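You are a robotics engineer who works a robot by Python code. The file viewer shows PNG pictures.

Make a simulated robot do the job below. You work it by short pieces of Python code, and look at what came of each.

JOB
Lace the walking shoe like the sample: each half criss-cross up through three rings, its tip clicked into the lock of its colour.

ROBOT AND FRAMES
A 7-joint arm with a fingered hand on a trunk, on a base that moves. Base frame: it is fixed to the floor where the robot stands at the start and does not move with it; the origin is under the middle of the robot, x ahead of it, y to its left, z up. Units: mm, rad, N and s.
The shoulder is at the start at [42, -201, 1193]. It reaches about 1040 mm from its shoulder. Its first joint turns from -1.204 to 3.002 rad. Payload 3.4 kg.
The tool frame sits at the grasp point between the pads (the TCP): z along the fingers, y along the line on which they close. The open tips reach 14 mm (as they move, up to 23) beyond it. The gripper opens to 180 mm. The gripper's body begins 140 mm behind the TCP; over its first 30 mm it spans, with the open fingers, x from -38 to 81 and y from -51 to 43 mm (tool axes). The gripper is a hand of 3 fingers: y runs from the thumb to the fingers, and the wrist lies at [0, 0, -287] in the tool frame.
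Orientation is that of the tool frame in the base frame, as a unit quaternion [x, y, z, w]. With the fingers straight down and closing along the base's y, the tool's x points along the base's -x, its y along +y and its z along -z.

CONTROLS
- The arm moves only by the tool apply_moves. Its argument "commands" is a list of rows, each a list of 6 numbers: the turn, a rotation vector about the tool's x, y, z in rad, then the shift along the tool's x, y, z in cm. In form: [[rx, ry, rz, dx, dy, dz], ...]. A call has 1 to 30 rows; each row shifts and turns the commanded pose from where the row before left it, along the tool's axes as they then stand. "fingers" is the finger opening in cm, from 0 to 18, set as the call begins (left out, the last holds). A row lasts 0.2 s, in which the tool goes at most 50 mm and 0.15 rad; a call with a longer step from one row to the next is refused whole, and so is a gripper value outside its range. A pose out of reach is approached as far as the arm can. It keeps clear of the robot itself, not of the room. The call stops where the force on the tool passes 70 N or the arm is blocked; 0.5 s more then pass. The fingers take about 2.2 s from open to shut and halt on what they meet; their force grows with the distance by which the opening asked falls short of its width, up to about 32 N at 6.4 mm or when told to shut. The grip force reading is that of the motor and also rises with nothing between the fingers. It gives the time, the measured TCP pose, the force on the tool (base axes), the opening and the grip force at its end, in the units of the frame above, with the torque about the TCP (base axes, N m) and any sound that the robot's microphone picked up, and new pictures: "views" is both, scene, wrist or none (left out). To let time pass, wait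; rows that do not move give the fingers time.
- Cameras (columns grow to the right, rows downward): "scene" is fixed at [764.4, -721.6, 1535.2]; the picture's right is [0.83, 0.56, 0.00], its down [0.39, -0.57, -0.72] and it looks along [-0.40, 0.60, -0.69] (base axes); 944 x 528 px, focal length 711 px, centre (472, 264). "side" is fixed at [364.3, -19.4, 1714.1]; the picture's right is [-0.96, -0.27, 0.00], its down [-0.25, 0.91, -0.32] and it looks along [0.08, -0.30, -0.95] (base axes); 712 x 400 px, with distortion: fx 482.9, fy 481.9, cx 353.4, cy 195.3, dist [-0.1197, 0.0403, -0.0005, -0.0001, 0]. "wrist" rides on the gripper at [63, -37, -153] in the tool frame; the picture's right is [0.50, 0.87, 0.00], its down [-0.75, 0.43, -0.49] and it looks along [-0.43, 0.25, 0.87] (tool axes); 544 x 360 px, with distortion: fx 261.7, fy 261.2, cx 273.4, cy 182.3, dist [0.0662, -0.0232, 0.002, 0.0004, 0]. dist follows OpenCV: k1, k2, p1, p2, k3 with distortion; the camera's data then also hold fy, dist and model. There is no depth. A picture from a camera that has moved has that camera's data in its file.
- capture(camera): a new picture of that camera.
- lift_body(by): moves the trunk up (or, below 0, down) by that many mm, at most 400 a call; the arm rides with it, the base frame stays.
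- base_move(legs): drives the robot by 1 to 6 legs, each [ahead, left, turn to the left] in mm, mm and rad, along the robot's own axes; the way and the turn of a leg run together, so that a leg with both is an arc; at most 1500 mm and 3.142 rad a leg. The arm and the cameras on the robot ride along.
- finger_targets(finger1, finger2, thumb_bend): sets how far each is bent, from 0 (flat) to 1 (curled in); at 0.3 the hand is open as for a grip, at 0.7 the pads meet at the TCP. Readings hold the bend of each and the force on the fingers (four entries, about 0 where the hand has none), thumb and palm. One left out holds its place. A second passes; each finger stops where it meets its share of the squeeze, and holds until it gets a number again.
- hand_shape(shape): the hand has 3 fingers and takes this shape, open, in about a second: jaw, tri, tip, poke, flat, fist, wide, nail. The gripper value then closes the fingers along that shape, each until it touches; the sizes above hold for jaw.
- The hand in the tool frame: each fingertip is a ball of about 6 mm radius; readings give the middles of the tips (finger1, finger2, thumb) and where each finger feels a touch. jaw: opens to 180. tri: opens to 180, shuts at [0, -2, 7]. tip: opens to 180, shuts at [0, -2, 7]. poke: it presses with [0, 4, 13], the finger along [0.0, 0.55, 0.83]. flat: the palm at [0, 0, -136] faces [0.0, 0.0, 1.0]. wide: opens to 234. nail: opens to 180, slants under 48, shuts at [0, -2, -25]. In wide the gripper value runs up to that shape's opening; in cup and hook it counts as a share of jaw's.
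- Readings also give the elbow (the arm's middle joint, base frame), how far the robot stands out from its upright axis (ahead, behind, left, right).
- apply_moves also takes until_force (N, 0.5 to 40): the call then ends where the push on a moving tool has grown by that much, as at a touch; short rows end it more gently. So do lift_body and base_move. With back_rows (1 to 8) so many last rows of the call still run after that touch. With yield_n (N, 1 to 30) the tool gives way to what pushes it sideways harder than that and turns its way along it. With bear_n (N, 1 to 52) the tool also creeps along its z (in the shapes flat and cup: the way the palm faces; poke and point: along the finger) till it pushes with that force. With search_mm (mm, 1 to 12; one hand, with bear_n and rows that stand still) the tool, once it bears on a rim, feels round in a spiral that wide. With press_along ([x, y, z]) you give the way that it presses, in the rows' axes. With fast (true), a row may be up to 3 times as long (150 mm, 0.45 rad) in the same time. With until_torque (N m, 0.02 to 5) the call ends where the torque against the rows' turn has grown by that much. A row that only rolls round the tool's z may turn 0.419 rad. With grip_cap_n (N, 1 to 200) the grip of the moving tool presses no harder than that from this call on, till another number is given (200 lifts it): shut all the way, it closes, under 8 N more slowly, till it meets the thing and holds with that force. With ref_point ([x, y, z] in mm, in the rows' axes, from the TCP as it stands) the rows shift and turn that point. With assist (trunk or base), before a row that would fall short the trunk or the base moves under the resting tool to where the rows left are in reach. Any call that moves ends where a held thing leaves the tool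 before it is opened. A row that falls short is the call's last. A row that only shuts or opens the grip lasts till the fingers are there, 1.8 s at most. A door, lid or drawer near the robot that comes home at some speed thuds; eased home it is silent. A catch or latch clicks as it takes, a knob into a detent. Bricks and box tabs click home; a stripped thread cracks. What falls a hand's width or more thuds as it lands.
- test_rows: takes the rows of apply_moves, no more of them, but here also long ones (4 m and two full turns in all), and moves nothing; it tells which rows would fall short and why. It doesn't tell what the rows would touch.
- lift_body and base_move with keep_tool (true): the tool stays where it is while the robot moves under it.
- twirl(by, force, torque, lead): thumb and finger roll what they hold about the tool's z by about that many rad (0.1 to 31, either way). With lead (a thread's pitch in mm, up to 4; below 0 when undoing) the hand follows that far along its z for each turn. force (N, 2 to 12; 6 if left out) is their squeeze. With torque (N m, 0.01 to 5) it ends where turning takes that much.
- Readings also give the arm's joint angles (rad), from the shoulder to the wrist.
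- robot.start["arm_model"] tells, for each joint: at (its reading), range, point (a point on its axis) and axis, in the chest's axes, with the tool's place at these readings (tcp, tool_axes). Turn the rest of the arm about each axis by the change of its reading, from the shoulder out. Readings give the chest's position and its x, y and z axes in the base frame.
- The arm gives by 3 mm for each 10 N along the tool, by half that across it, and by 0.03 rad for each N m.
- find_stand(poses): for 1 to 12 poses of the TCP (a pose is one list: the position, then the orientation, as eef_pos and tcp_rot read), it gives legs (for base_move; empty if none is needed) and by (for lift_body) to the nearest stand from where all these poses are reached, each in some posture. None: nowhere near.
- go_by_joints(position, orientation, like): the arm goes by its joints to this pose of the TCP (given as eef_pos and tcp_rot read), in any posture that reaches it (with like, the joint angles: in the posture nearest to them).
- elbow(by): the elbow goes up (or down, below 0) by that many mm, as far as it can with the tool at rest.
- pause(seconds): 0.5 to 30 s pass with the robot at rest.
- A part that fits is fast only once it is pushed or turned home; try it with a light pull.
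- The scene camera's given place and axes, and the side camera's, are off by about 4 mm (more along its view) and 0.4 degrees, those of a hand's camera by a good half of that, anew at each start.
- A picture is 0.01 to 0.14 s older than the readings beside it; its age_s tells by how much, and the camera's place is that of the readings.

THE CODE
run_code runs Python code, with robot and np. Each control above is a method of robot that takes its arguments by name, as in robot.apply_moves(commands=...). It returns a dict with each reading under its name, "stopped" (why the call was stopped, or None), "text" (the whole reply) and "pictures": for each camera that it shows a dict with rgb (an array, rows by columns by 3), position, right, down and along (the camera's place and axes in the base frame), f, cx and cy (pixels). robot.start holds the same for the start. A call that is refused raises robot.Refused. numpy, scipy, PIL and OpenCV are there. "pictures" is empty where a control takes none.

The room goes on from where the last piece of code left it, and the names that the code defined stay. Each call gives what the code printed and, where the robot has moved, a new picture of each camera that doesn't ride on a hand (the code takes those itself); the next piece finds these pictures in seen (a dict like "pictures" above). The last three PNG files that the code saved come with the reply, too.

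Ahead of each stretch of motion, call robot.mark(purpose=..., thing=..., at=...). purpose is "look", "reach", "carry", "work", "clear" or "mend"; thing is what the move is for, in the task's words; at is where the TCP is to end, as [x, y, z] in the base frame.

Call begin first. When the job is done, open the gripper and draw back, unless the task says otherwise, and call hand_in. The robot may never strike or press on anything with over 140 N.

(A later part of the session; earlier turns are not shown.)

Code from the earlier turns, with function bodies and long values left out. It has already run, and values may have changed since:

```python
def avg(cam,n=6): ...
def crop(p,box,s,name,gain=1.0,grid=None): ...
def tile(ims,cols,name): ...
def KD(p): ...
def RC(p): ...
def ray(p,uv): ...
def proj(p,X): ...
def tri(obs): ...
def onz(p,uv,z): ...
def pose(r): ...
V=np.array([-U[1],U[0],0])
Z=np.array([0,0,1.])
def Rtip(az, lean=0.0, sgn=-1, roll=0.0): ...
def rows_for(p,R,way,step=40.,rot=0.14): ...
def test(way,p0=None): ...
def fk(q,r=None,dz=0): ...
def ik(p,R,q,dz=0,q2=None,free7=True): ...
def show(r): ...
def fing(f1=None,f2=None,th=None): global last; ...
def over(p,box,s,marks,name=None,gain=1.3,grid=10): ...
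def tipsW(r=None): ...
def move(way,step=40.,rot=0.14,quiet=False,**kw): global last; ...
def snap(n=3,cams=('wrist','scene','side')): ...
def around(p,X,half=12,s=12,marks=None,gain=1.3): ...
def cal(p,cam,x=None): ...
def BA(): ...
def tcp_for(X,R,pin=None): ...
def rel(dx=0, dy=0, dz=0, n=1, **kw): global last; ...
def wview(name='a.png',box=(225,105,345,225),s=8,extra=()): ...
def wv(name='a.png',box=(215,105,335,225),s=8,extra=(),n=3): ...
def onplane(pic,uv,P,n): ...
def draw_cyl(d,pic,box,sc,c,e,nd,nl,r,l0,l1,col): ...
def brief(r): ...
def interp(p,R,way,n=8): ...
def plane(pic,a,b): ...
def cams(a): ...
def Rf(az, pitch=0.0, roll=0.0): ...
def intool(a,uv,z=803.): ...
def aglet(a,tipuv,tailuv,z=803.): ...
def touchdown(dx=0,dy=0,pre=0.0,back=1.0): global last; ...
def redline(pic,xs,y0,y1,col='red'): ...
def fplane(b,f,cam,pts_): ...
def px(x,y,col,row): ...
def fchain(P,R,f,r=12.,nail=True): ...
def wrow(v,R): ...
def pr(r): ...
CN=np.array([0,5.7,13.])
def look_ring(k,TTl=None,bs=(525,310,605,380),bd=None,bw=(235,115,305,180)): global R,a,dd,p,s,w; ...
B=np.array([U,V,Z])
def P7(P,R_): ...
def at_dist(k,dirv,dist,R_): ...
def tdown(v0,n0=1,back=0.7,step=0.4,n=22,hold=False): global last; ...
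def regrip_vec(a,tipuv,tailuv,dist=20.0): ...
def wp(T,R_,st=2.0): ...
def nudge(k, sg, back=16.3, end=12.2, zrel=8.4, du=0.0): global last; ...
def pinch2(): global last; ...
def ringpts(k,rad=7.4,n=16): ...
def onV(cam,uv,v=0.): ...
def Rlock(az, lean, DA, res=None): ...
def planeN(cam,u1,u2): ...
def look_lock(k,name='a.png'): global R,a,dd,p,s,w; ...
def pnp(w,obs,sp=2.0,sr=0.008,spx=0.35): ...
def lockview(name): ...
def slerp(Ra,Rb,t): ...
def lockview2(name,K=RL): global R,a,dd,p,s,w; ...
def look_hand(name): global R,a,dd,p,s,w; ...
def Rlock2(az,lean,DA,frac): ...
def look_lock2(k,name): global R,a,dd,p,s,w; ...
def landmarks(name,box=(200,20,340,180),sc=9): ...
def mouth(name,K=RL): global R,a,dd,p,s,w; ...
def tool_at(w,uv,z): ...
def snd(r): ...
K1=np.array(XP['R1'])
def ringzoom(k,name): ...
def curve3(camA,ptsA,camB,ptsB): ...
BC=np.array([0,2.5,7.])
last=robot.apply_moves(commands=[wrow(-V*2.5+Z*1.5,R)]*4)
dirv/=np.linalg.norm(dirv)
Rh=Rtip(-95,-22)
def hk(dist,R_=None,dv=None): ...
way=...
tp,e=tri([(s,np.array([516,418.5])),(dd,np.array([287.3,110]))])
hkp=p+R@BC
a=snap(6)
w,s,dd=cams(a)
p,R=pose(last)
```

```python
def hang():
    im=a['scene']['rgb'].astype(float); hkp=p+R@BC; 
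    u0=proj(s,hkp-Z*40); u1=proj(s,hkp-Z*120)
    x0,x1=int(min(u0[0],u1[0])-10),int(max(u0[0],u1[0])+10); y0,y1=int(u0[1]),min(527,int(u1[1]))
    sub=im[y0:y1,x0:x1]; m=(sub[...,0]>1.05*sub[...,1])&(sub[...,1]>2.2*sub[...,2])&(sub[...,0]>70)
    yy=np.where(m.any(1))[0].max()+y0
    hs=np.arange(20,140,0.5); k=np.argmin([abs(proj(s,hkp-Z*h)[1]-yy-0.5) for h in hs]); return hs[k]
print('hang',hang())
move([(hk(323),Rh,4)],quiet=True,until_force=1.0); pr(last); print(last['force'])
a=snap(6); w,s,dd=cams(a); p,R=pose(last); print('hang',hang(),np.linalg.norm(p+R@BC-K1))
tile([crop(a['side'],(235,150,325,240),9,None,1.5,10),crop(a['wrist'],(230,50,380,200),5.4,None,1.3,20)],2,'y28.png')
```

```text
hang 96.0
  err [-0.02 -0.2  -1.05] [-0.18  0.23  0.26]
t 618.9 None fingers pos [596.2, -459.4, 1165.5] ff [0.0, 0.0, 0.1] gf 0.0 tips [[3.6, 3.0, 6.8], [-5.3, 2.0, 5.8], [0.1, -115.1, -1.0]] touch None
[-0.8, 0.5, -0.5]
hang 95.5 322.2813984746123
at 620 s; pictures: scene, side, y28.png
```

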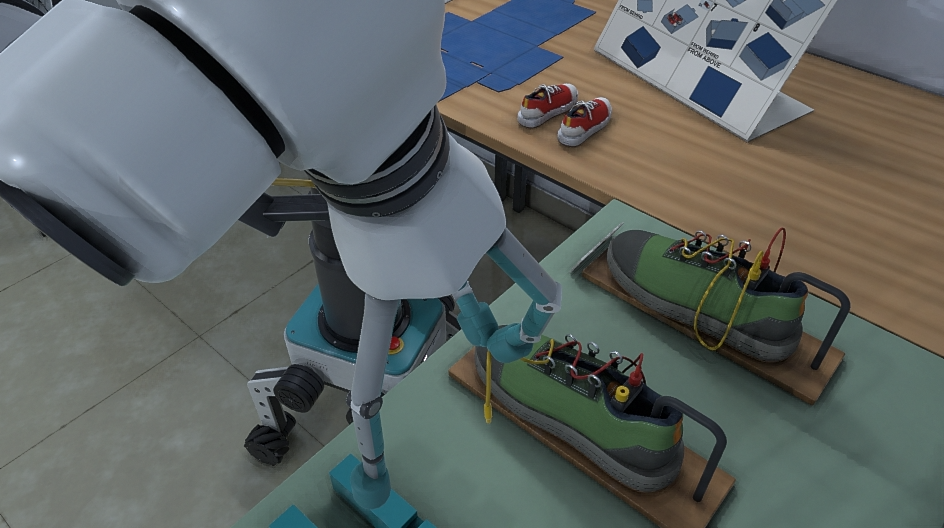

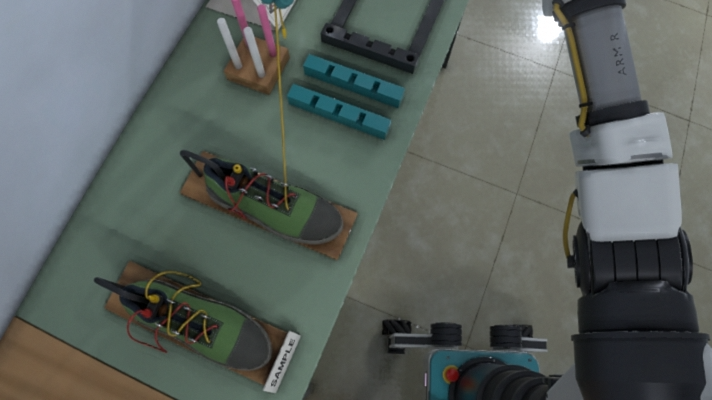

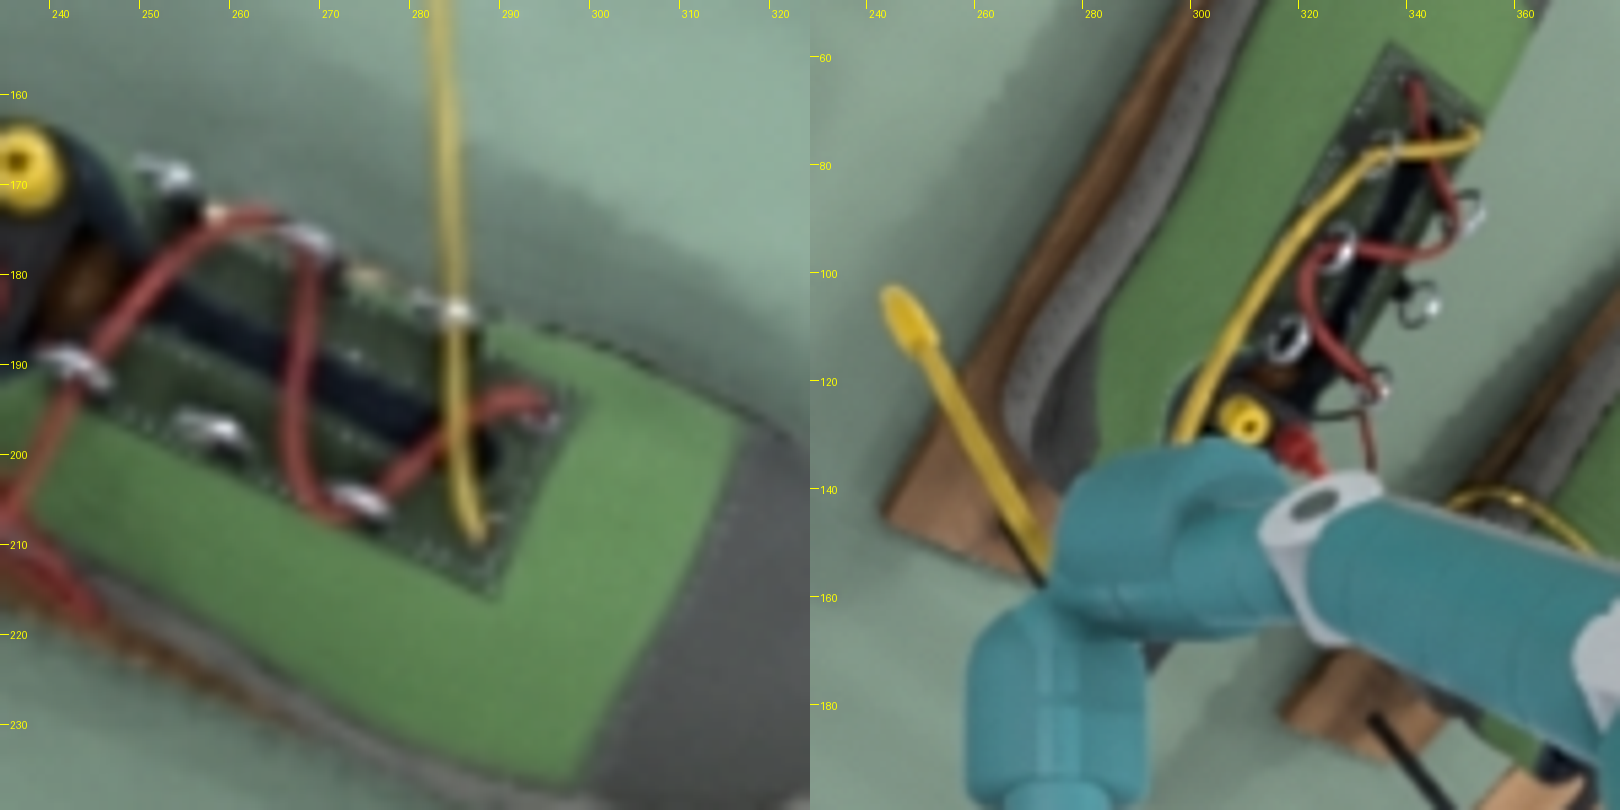

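```python
def hp(X,az,lean,st=None):
    R_=Rtip(az,lean); return (np.array(X,float)-R_@BC,R_) if st is None else (np.array(X,float)-R_@BC,R_,st)
robot.mark(purpose='mend',thing='lay the yellow tip on the table to take it by its rear',at=[628,-370,823])
way=[hp((638,-418,1090),-48,-12),hp((692,-390,990),-12,0),hp((716,-382,925),-7,4,12),hp((720,-381,906),-7,5,6)]
test(way+[hp((628,-370,816),-7,9)])
move(way,step=22,rot=0.11,quiet=True); pr(last)
a=snap(6); w,s,dd=cams(a); p,R=pose(last); print('hang',hang())
tile([crop(a['side'],(190,80,330,230),6,None,1.5,10),crop(a['wrist'],(0,0,544,360),2,None,1.3,50)],2,'y29.png')
```

```text
every row is in reach
fingertips at the last pose, as now bent (base frame): [[628.0, -374.0, 817.0], [630.0, -364.0, 818.0], [743.0, -384.0, 843.0]]
  err [ 1.43 -0.57  0.91] [-0.01 -0.04 -0.3 ]
t 625.0 None fingers pos [723.3, -381.8, 914.1] ff [0.0, 0.0, 0.1] gf 0.0 tips [[3.6, 3.0, 6.8], [-4.8, 2.1, 5.8], [0.1, -115.1, -1.0]] touch None
Traceback (most recent call last):
  File "code292", line 8, in <module>
    a=snap(6); w,s,dd=cams(a); p,R=pose(last); print('hang',hang())
                                                            ~~~~^^
  File "code291", line 7, in hang
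    yy=np.where(m.any(1))[0].max()+y0
       ~~~~~~~~~~~~~~~~~~~~~~~~~^^
ValueError: zero-size array to reduction operation maximum which has no identity
at 625 s; pictures: scene, side
```

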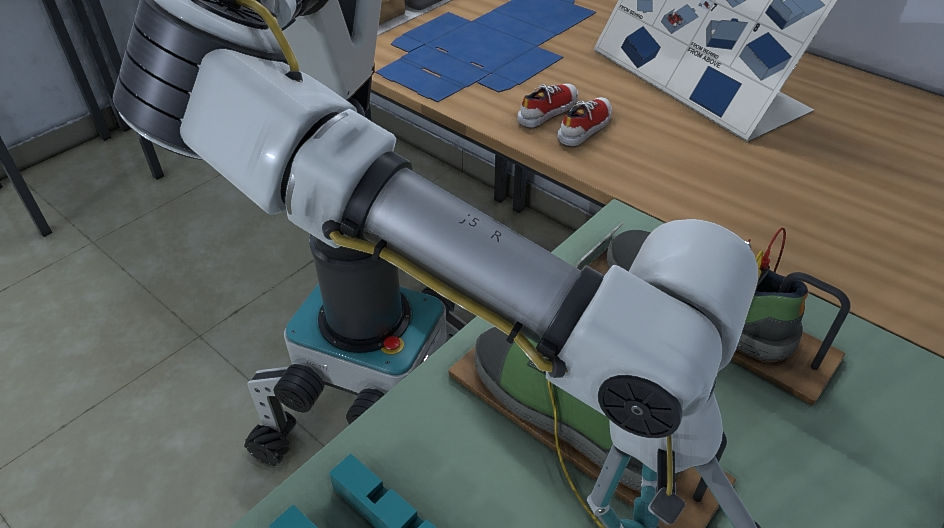

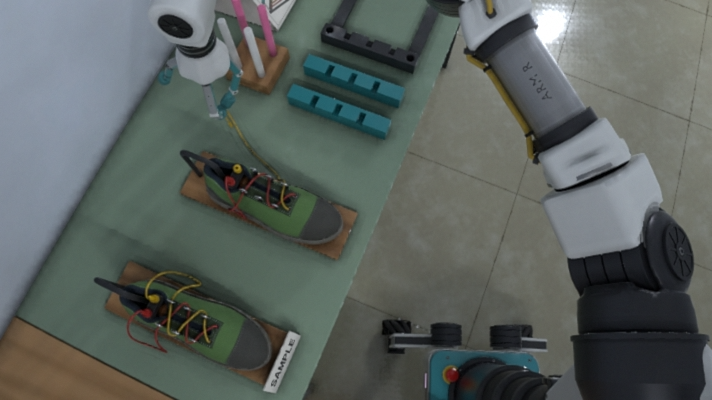

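```python
tile([crop(a['side'],(190,80,330,230),6,None,1.5,10),crop(a['wrist'],(0,0,544,360),2,None,1.3,50)],2,'y29.png')
```

```text
at 625 s; pictures: none, as the robot has not moved
```

View /workdir/runs/start0/y29.png

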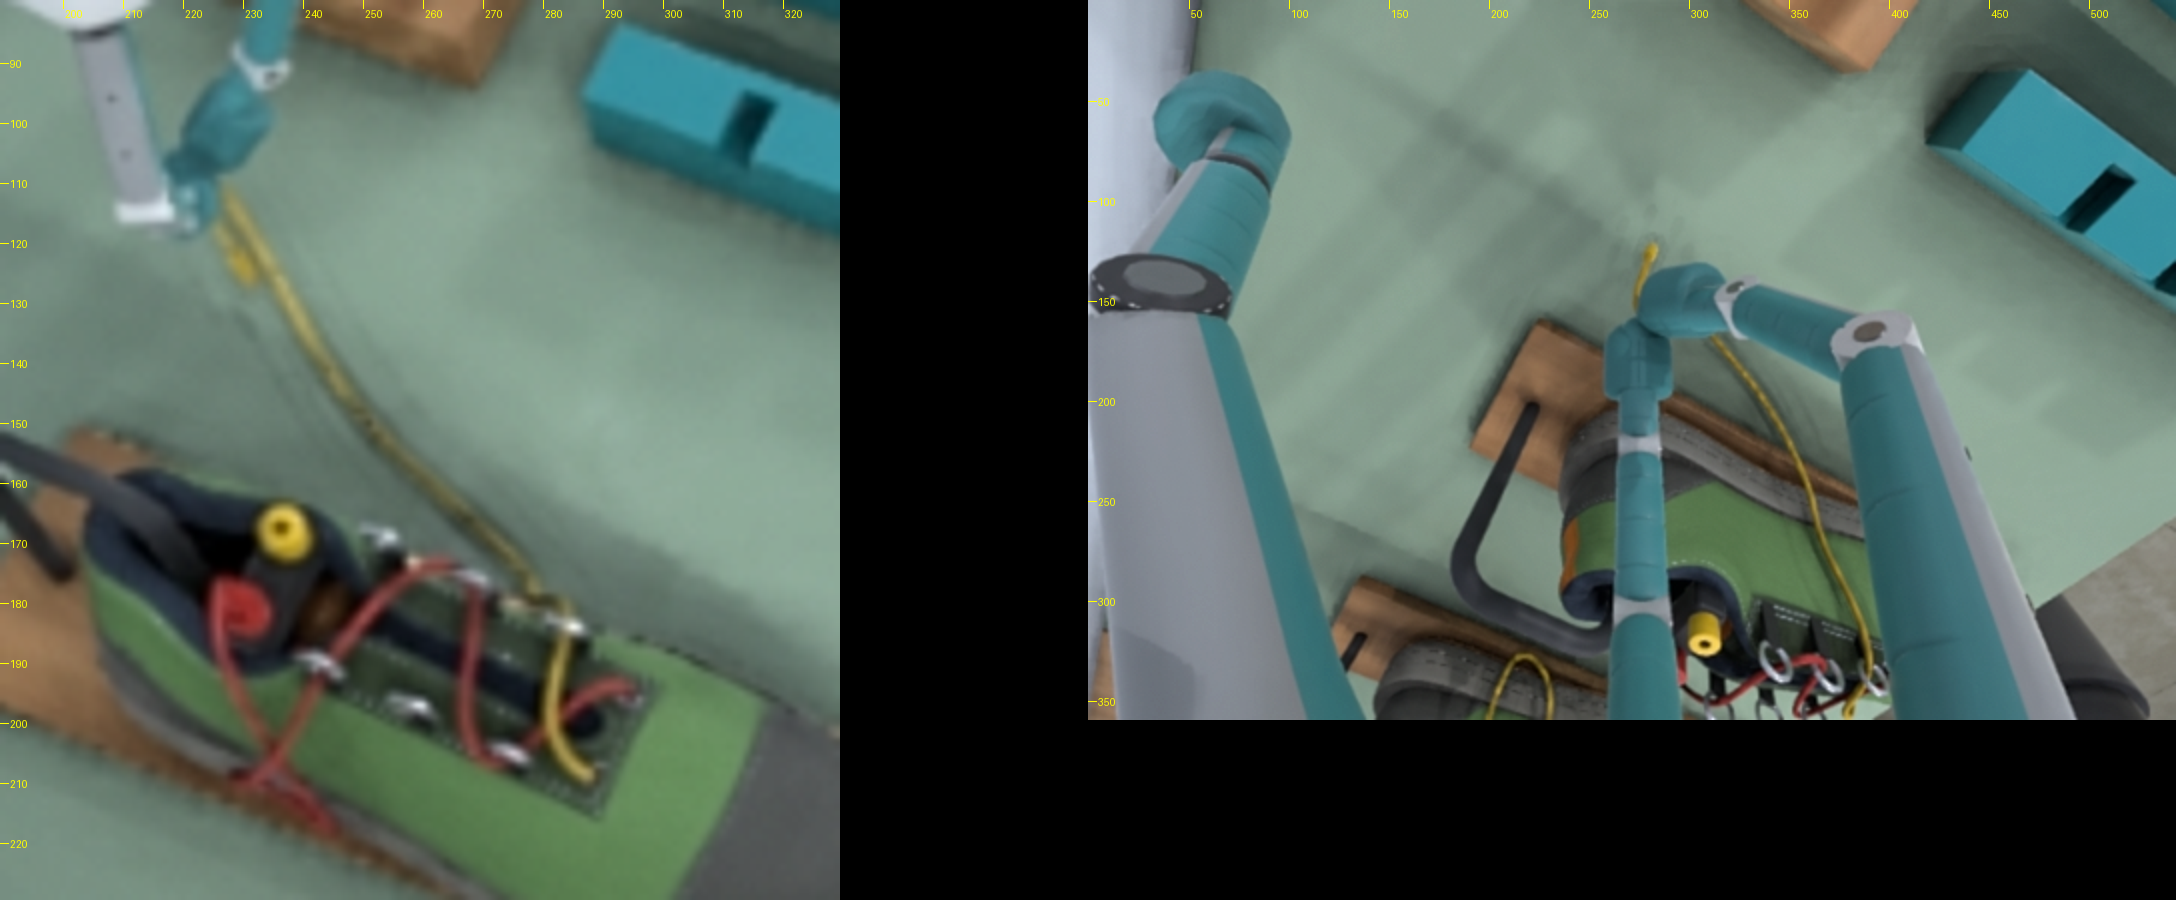

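```python
tp,e=tri([(w,np.array([281.5,120.5])),(dd,np.array([231.3,126.8]))]); print('tip',tp,e,'hook',p+R@BC)
dz=tp[2]-801
way=[hp((719,-382,906-dz),-7,5,5),hp((700,-382,886-dz*0.6),-7,6,6),hp((676,-381,860),-7,7,8),hp((650,-380,836),-7,8,8),hp((636,-379,820),-7,9,6)]
move(way,quiet=True); pr(last)
a=snap(6); w,s,dd=cams(a); p,R=pose(last)
tile([crop(a['side'],(190,80,330,230),6,None,1.5,10),crop(a['wrist'],(0,0,544,360),2,None,1.3,50)],2,'y30.png')
```

```text
tip [ 726.11 -382.97  807.28] [array([-1.33,  0.3 ]), array([ 0.64, -0.17])] hook [ 721.44 -381.56  906.91]
  err [-0.46 -1.23 -0.9 ] [-0.38 -0.16  0.38]
t 629.7 None fingers pos [636.9, -380.4, 826.4] ff [0.1, 0.0, 0.0] gf 0.0 tips [[3.6, 3.0, 6.8], [-4.8, 2.1, 5.8], [0.1, -115.1, -1.0]] touch None
at 632 s; pictures: scene, side
```

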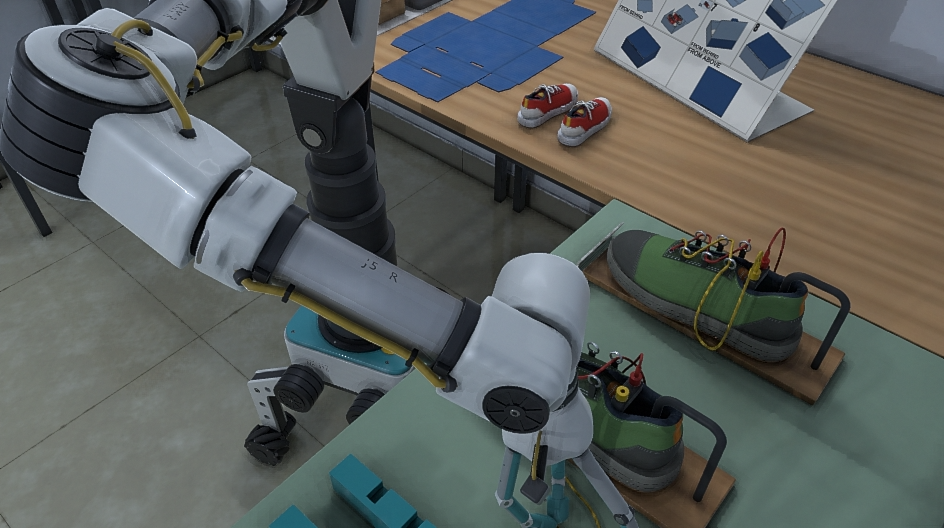

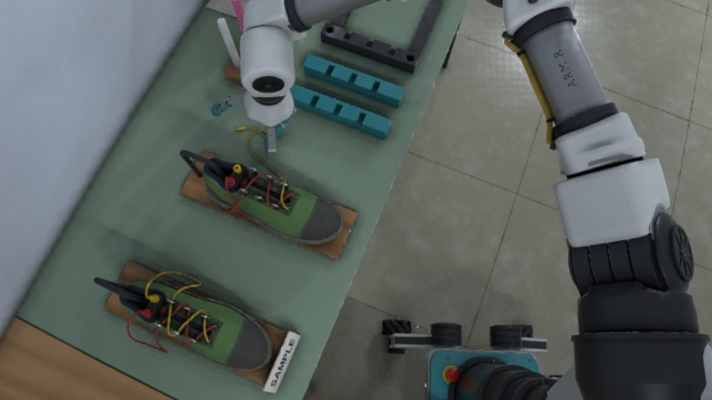

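View /workdir/runs/start0/y30.png

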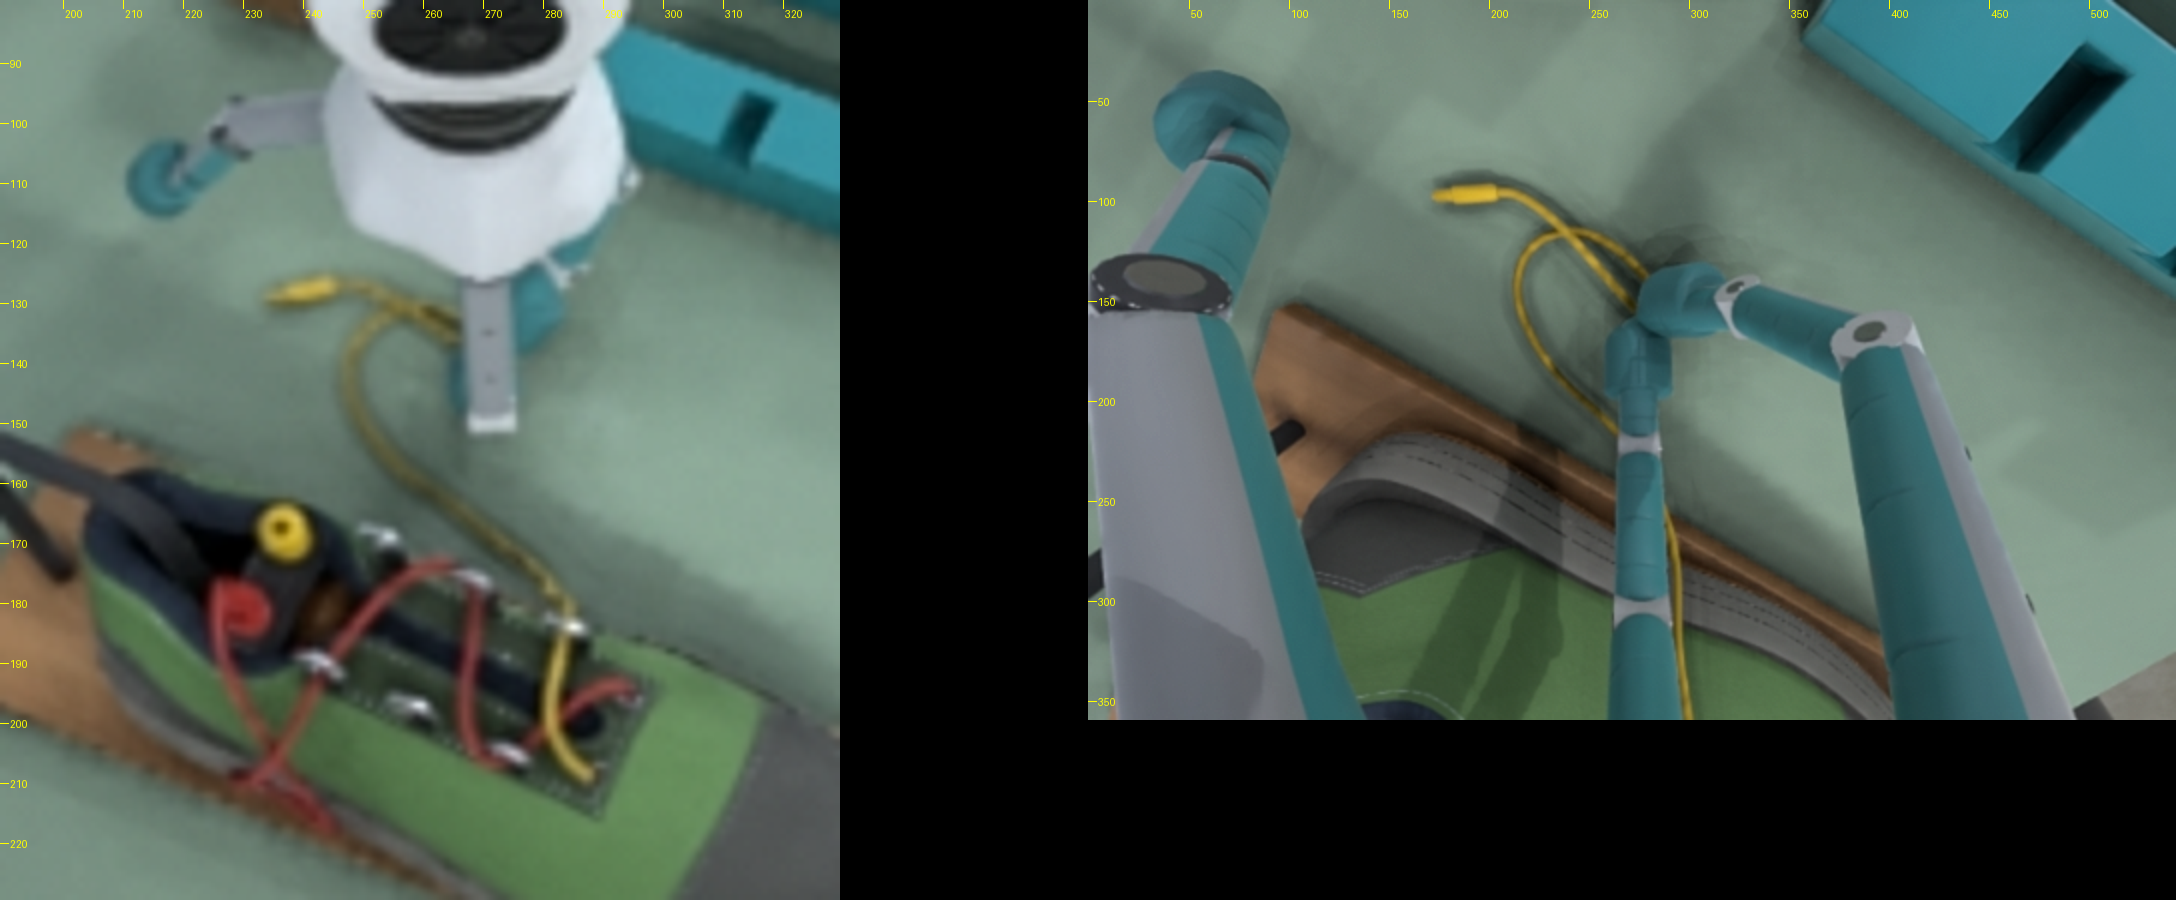

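```python
last=robot.finger_targets(finger1=0.68,finger2=0.68); pr(last)
a=snap(6); w,s,dd=cams(a); p,R=pose(last)
tile([crop(a['wrist'],(155,70,335,225),5.5,None,1.3,10),crop(a['wrist'],(162,80,222,115),15,None,1.2,5)],2,'y31.png')
```

```text
t 633.2 None fingers pos [637.2, -379.9, 826.3] ff [0.0, 0.1, 0.0] gf 0.0 tips [[9.2, 5.6, 7.2], [-9.0, 5.7, 7.5], [0.1, -115.1, -1.0]] touch None
at 633 s; pictures: scene, side, y31.png
```

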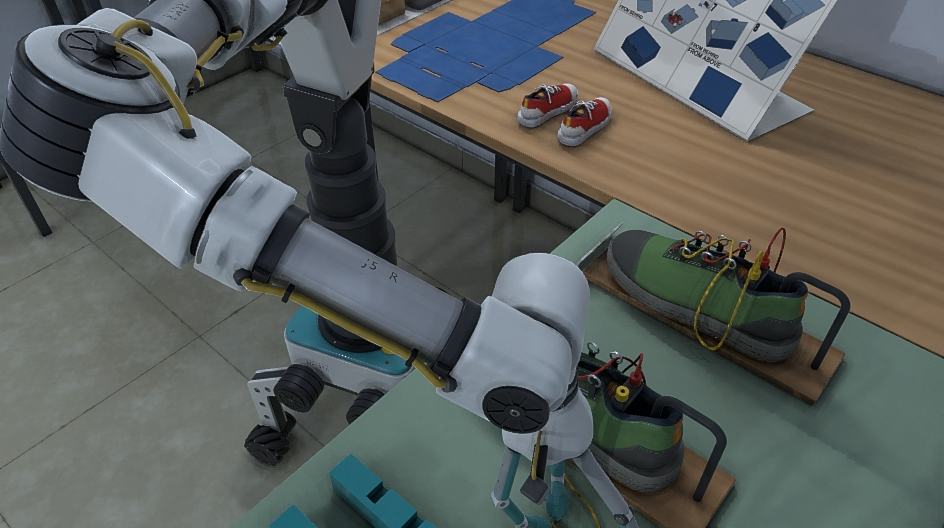

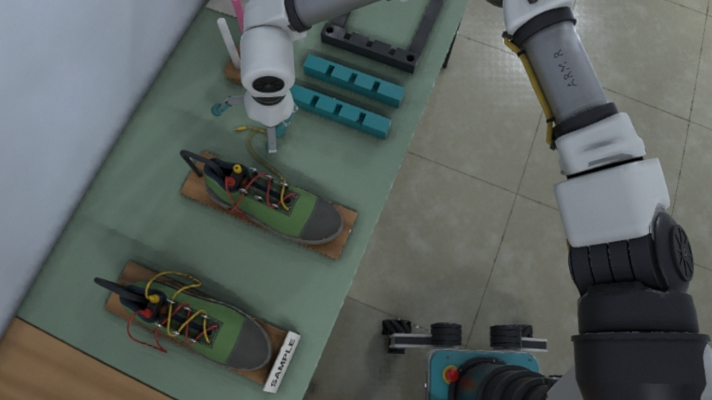

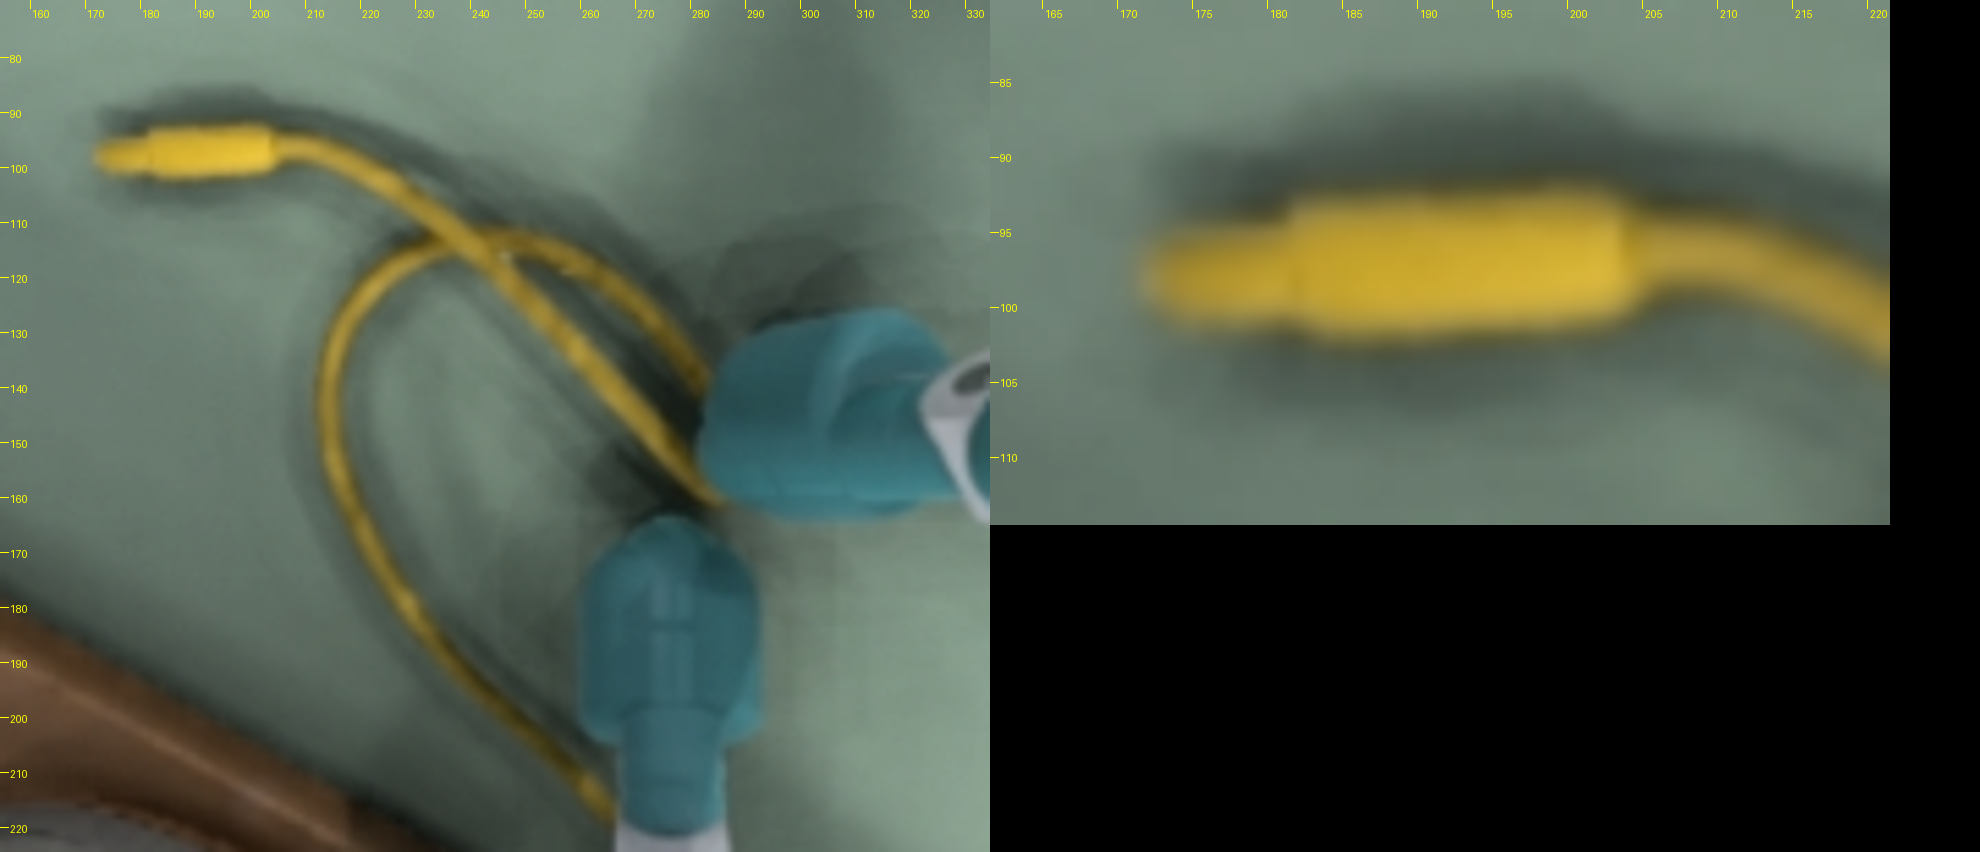

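```python
t1,d1,az=aglet(a,(171.7,98.2),(204,96.4)); az=(az+180)%360-180
Rp=Rtip(az,9); G=t1-d1*17.3-Rp@CN; G[2]=815.8; print(G)
robot.mark(purpose='reach',thing='rear of the yellow tip on the table',at=[float(x) for x in G])
way=[(p+Z*14+V*2,R,7),((p+G)/2+Z*24,slerp(R,Rp,0.5),15),(G+Z*19,Rp,12)]
move(way,quiet=True); pr(last)
a=snap(6); w,s,dd=cams(a); p,R=pose(last)
tile([over(w,(225,105,315,185),10.5,[(t1,0.4),(t1-d1*24.5,0.4)],None,1.2,10),crop(a['wrist'],(0,0,544,360),1.7,None,1.2,50)],2,'y32.png')
```

```text
tip [ 721.42 -382.96  803.  ] tail [ 700.48 -394.03  803.  ] len 23.7 az 27.9
[ 709.31 -389.36  815.8 ]
  err [-1.01 -0.14  0.6 ] [ 0.28  0.05 -0.2 ]
t 636.0 None fingers pos [708.3, -389.5, 835.4] ff [0.0, 0.0, 0.0] gf 0.0 tips [[10.0, 6.2, 6.5], [-9.0, 5.7, 7.5], [0.1, -115.1, -1.0]] touch None
at 636 s; pictures: scene, side, y32.png
```

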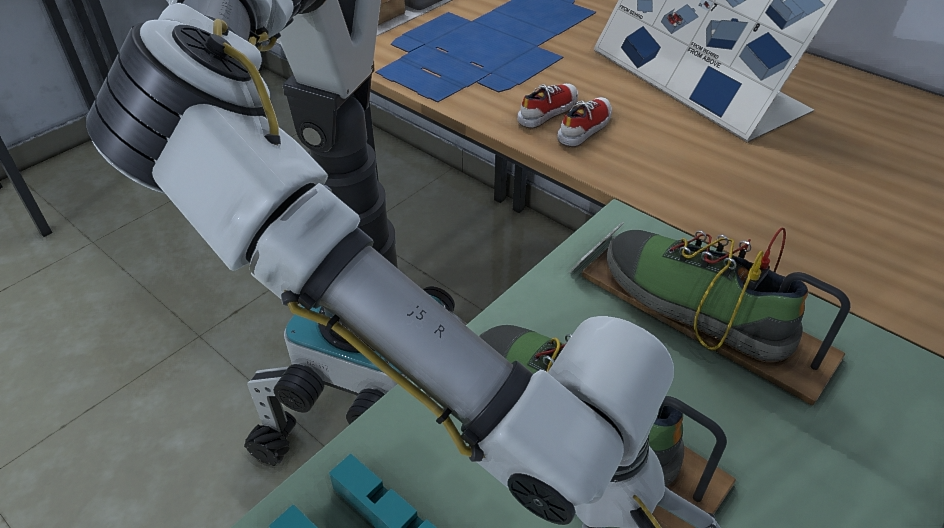

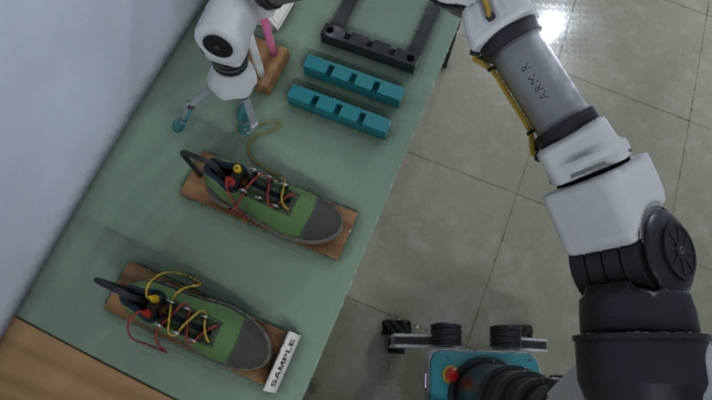

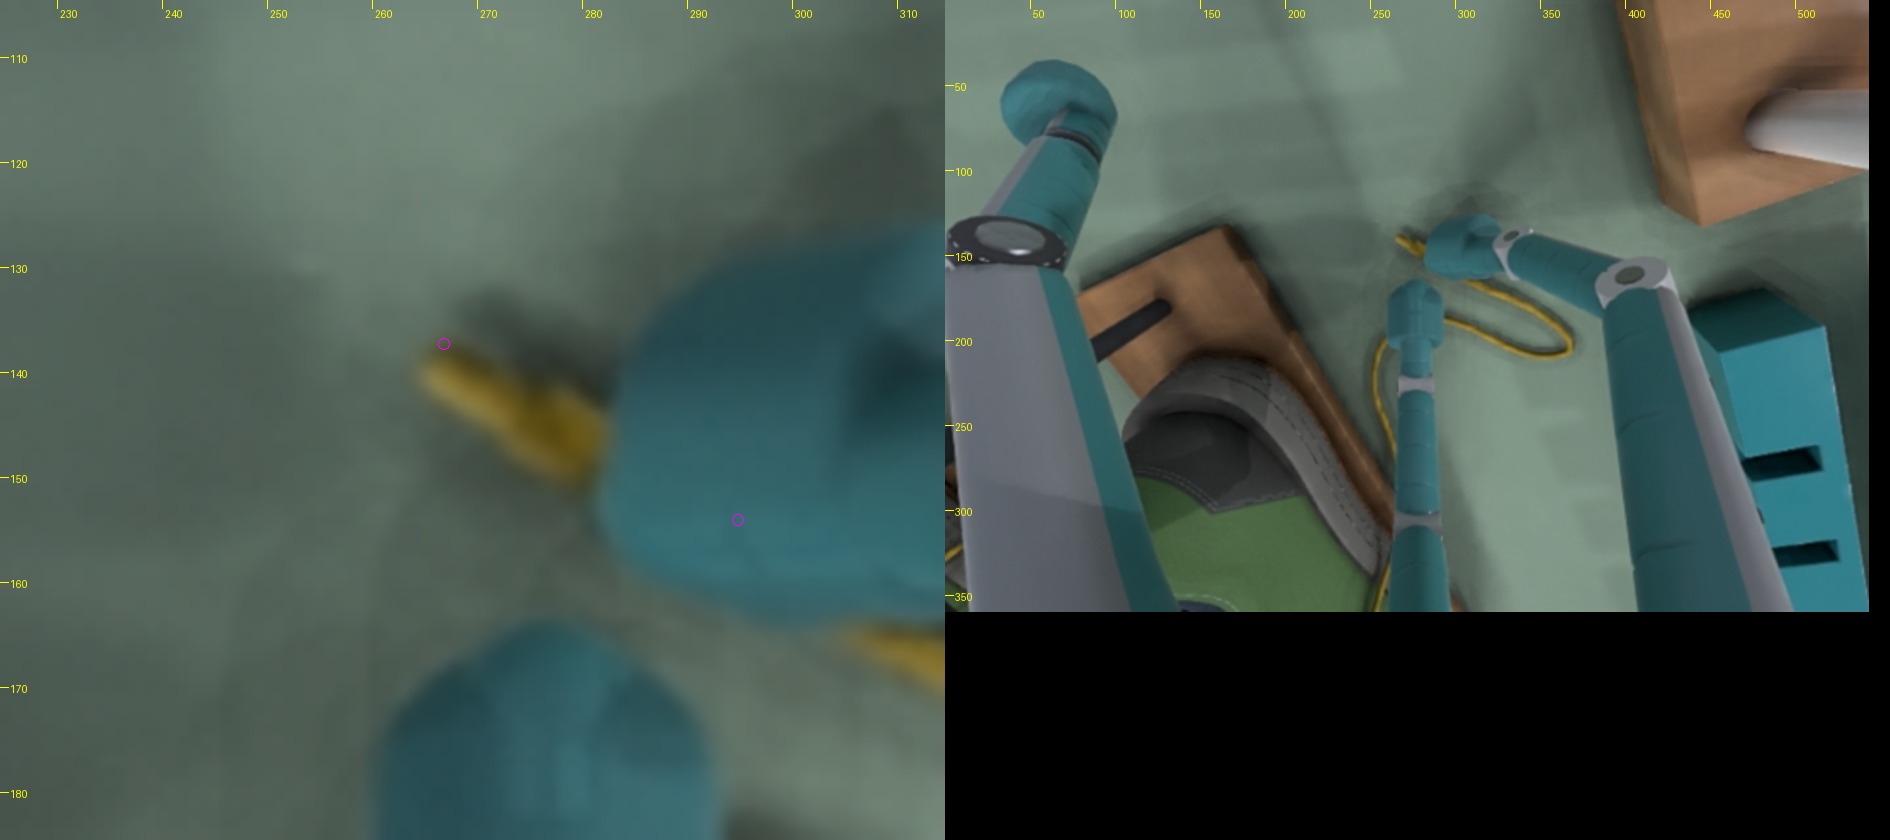

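```python
dv=regrip_vec(a,(264.6,139.0),(281,147.7),18.3)
tdown([dv[0],dv[1],-15],n0=3,back=0.3,hold=True); print(last['force'])
a=snap(6); w,s,dd=cams(a); p,R=pose(last)
crop(a['wrist'],(240,125,310,185),12,'y33.png',1.6,5)
```

```text
tip [ 721.14 -380.77  803.  ] tail [ 709.22 -387.95  803.  ] len 13.9 az 31.1
tool [ -1.62 -10.11  34.44] [-0.8   3.6  32.24]
dv [  0.36   0.89 -18.66]
t 640.1 None fingers pos [708.6, -386.6, 815.8] ff [0.1, 0.1, 0.1] gf 0.1 tips [[10.0, 6.2, 6.5], [-9.8, 6.5, 7.5], [0.1, -115.1, -1.0]] touch None
['a touch in row 16; it went on from row 26']
[-0.6, 0.4, 0.3]
at 640 s; pictures: scene, side, y33.png
```

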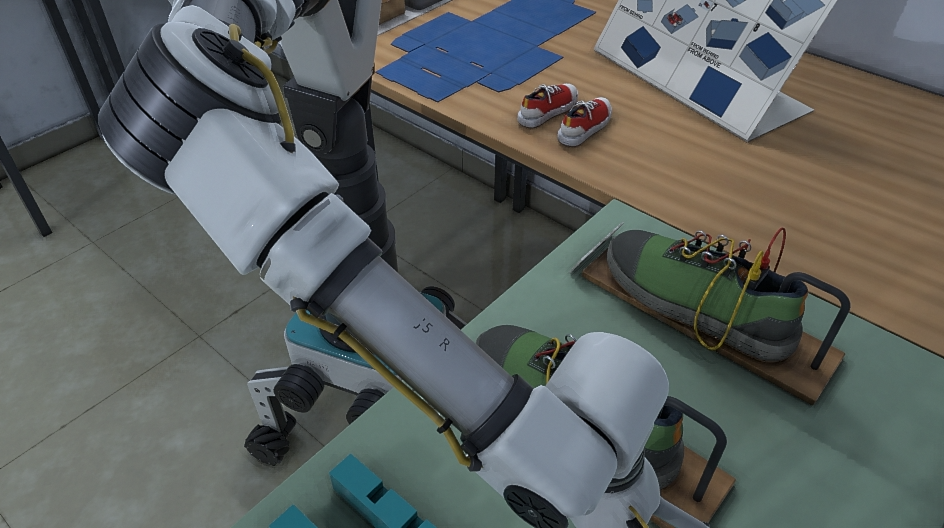

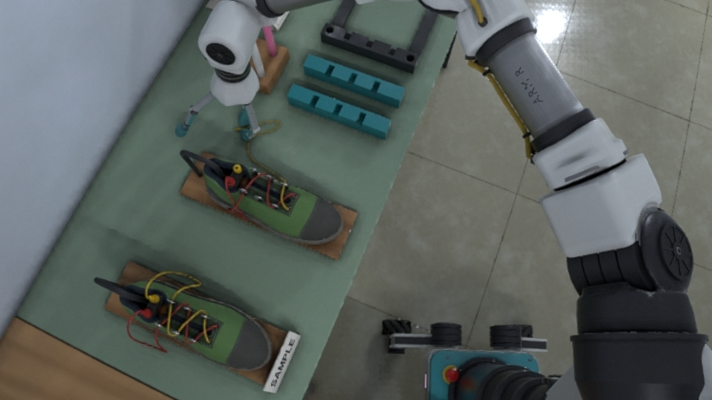

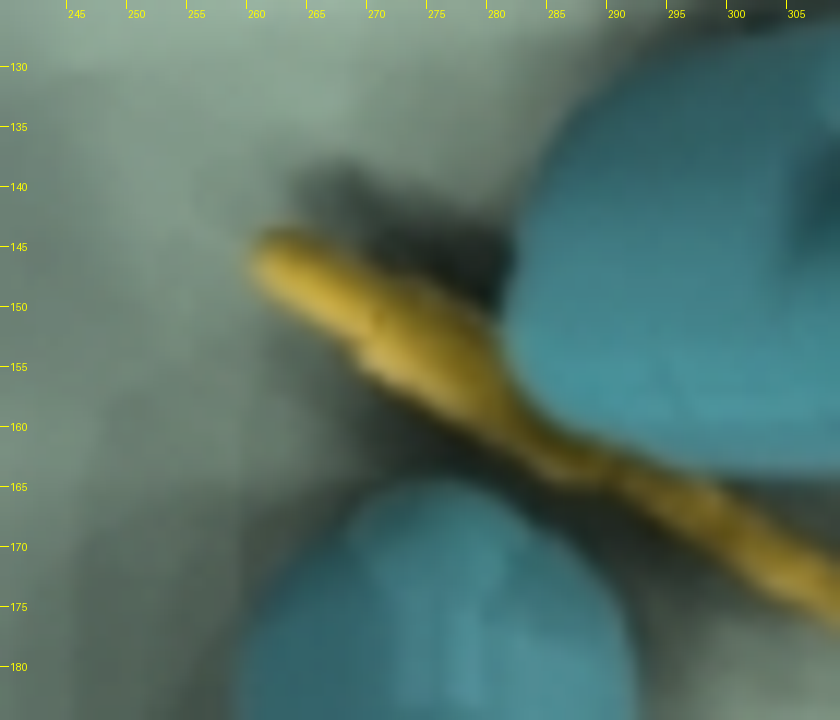

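```python
last=robot.apply_moves(commands=[wrow([0,0,-0.35],R)]*2+[[0]*6]); pr(last); print(last['force'])
last=robot.finger_targets(finger1=0.70,finger2=0.70); pr(last)
last=robot.finger_targets(finger1=0.726,finger2=0.726); pr(last); print(last['force'])
a=snap(6); w,s,dd=cams(a); p,R=pose(last)
crop(a['wrist'],(240,125,310,185),12,'y34.png',1.6,5)
```

```text
t 640.8 None fingers pos [708.6, -386.6, 815.8] ff [0.1, 0.0, 0.0] gf 0.1 tips [[10.0, 6.2, 6.5], [-9.8, 6.5, 7.5], [0.1, -115.1, -1.0]] touch None
[0.3, -0.2, -0.4]
t 642.2 None fingers pos [708.6, -386.6, 815.9] ff [1.4, 1.3, 0.0] gf 2.0 tips [[4.5, 2.5, 6.8], [-6.5, 2.0, 6.9], [0.1, -115.1, -1.0]] touch [[2.3, 3.6, 11.8], [-2.5, 3.3, 12.5], None]
t 643.2 None fingers pos [708.8, -387.1, 815.9] ff [3.1, 3.6, 0.0] gf 3.1 tips [[5.7, 3.1, 6.8], [-5.2, 3.1, 7.3], [0.1, -115.1, -1.0]] touch [[2.2, 4.7, 12.5], [-2.3, 4.3, 12.3], None]
[-0.3, 0.4, 2.3]
at 643 s; pictures: scene, side, y34.png
```

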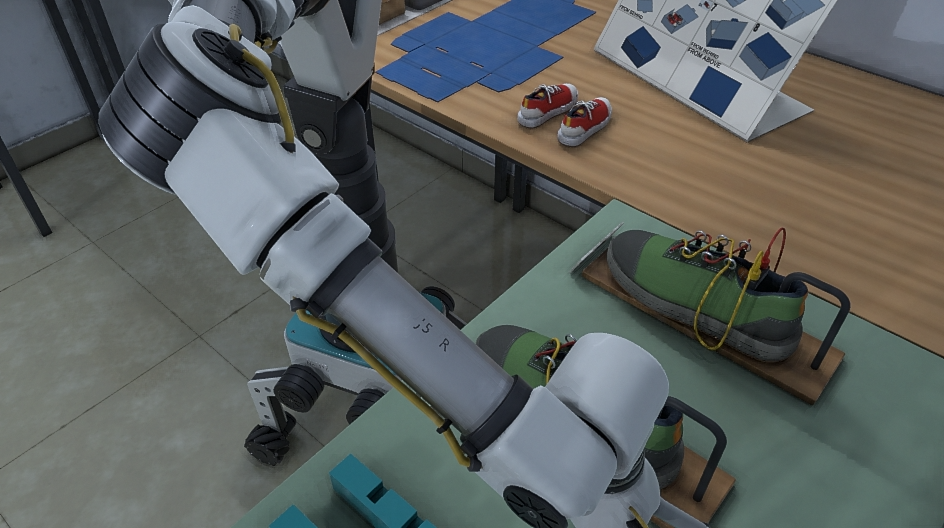

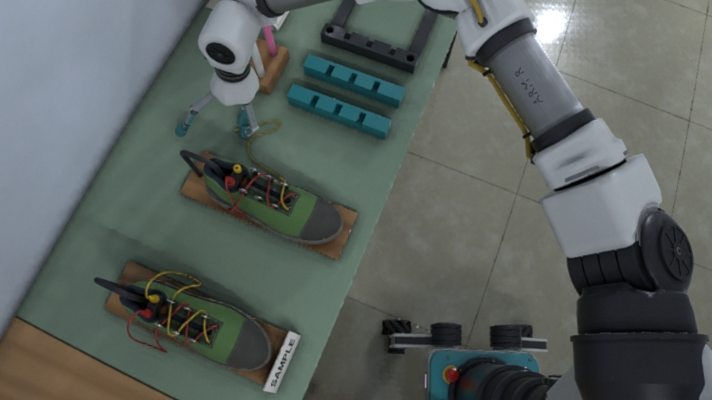

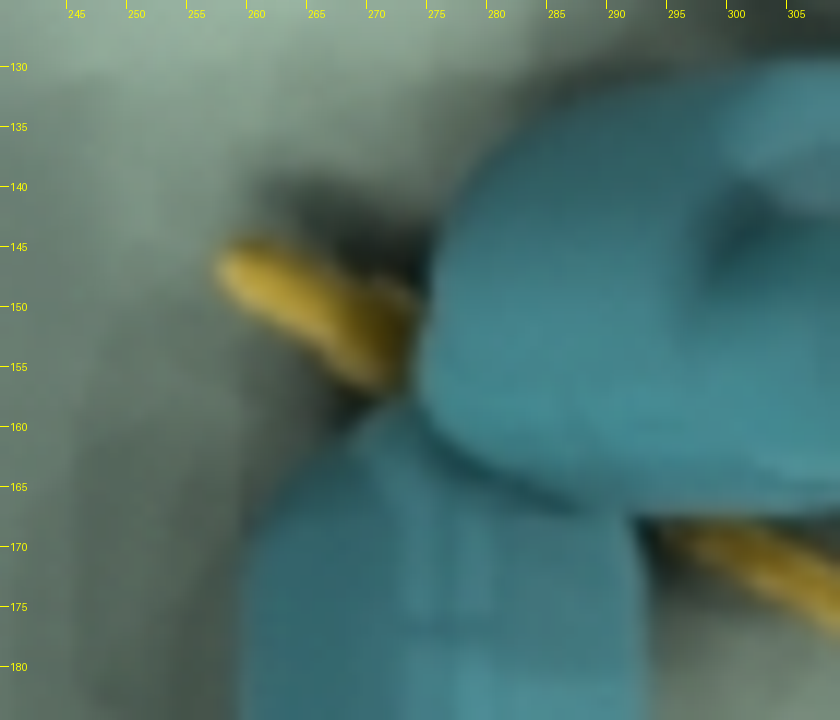

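```python
last=robot.finger_targets(finger1=0.688,finger2=0.688); pr(last)
p,R=pose(last); t_=-R[:,1].copy(); t_[2]=0; t_/=np.linalg.norm(t_)
last=robot.apply_moves(commands=[wrow(-t_*1.0+Z*0.05,R)]*2+[[0]*6]); pr(last); print(last['force'])
a=snap(4); w,s,dd=cams(a); im1=crop(a['wrist'],(240,125,310,185),12,None,1.6,5)
last=robot.finger_targets(finger1=0.70,finger2=0.70); pr(last)
last=robot.finger_targets(finger1=0.727,finger2=0.727); pr(last); print(last['force'])
a=snap(6); w,s,dd=cams(a); p,R=pose(last)
tile([im1,crop(a['wrist'],(240,125,310,185),12,None,1.6,5)],2,'y35.png')
```

```text
t 644.2 None fingers pos [708.8, -387.1, 815.3] ff [0.2, 0.1, 0.0] gf 0.5 tips [[8.8, 5.2, 7.3], [-9.2, 4.5, 7.1], [0.1, -115.1, -1.0]] touch None
t 645.2 None fingers pos [707.4, -389.7, 815.8] ff [0.0, 0.1, 0.0] gf 0.0 tips [[9.8, 6.6, 7.1], [-9.2, 4.5, 7.1], [0.1, -115.1, -1.0]] touch None
[0.1, -0.1, 0.5]
t 646.6 None fingers pos [707.3, -389.8, 816.1] ff [1.4, 1.5, 0.1] gf 1.4 tips [[4.6, 3.4, 8.1], [-4.4, 2.0, 7.7], [0.1, -115.1, -1.0]] touch [[1.1, 2.3, 10.6], [-2.0, 3.4, 12.3], None]
t 647.6 None fingers pos [707.3, -389.7, 815.7] ff [2.9, 2.8, 0.0] gf 2.5 tips [[5.3, 0.5, 7.4], [-3.8, 1.8, 6.8], [0.1, -115.1, -1.0]] touch [[1.6, 3.5, 11.7], [-1.2, 2.4, 11.7], None]
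[-0.5, 1.0, 0.3]
at 648 s; pictures: scene, side, y35.png
```

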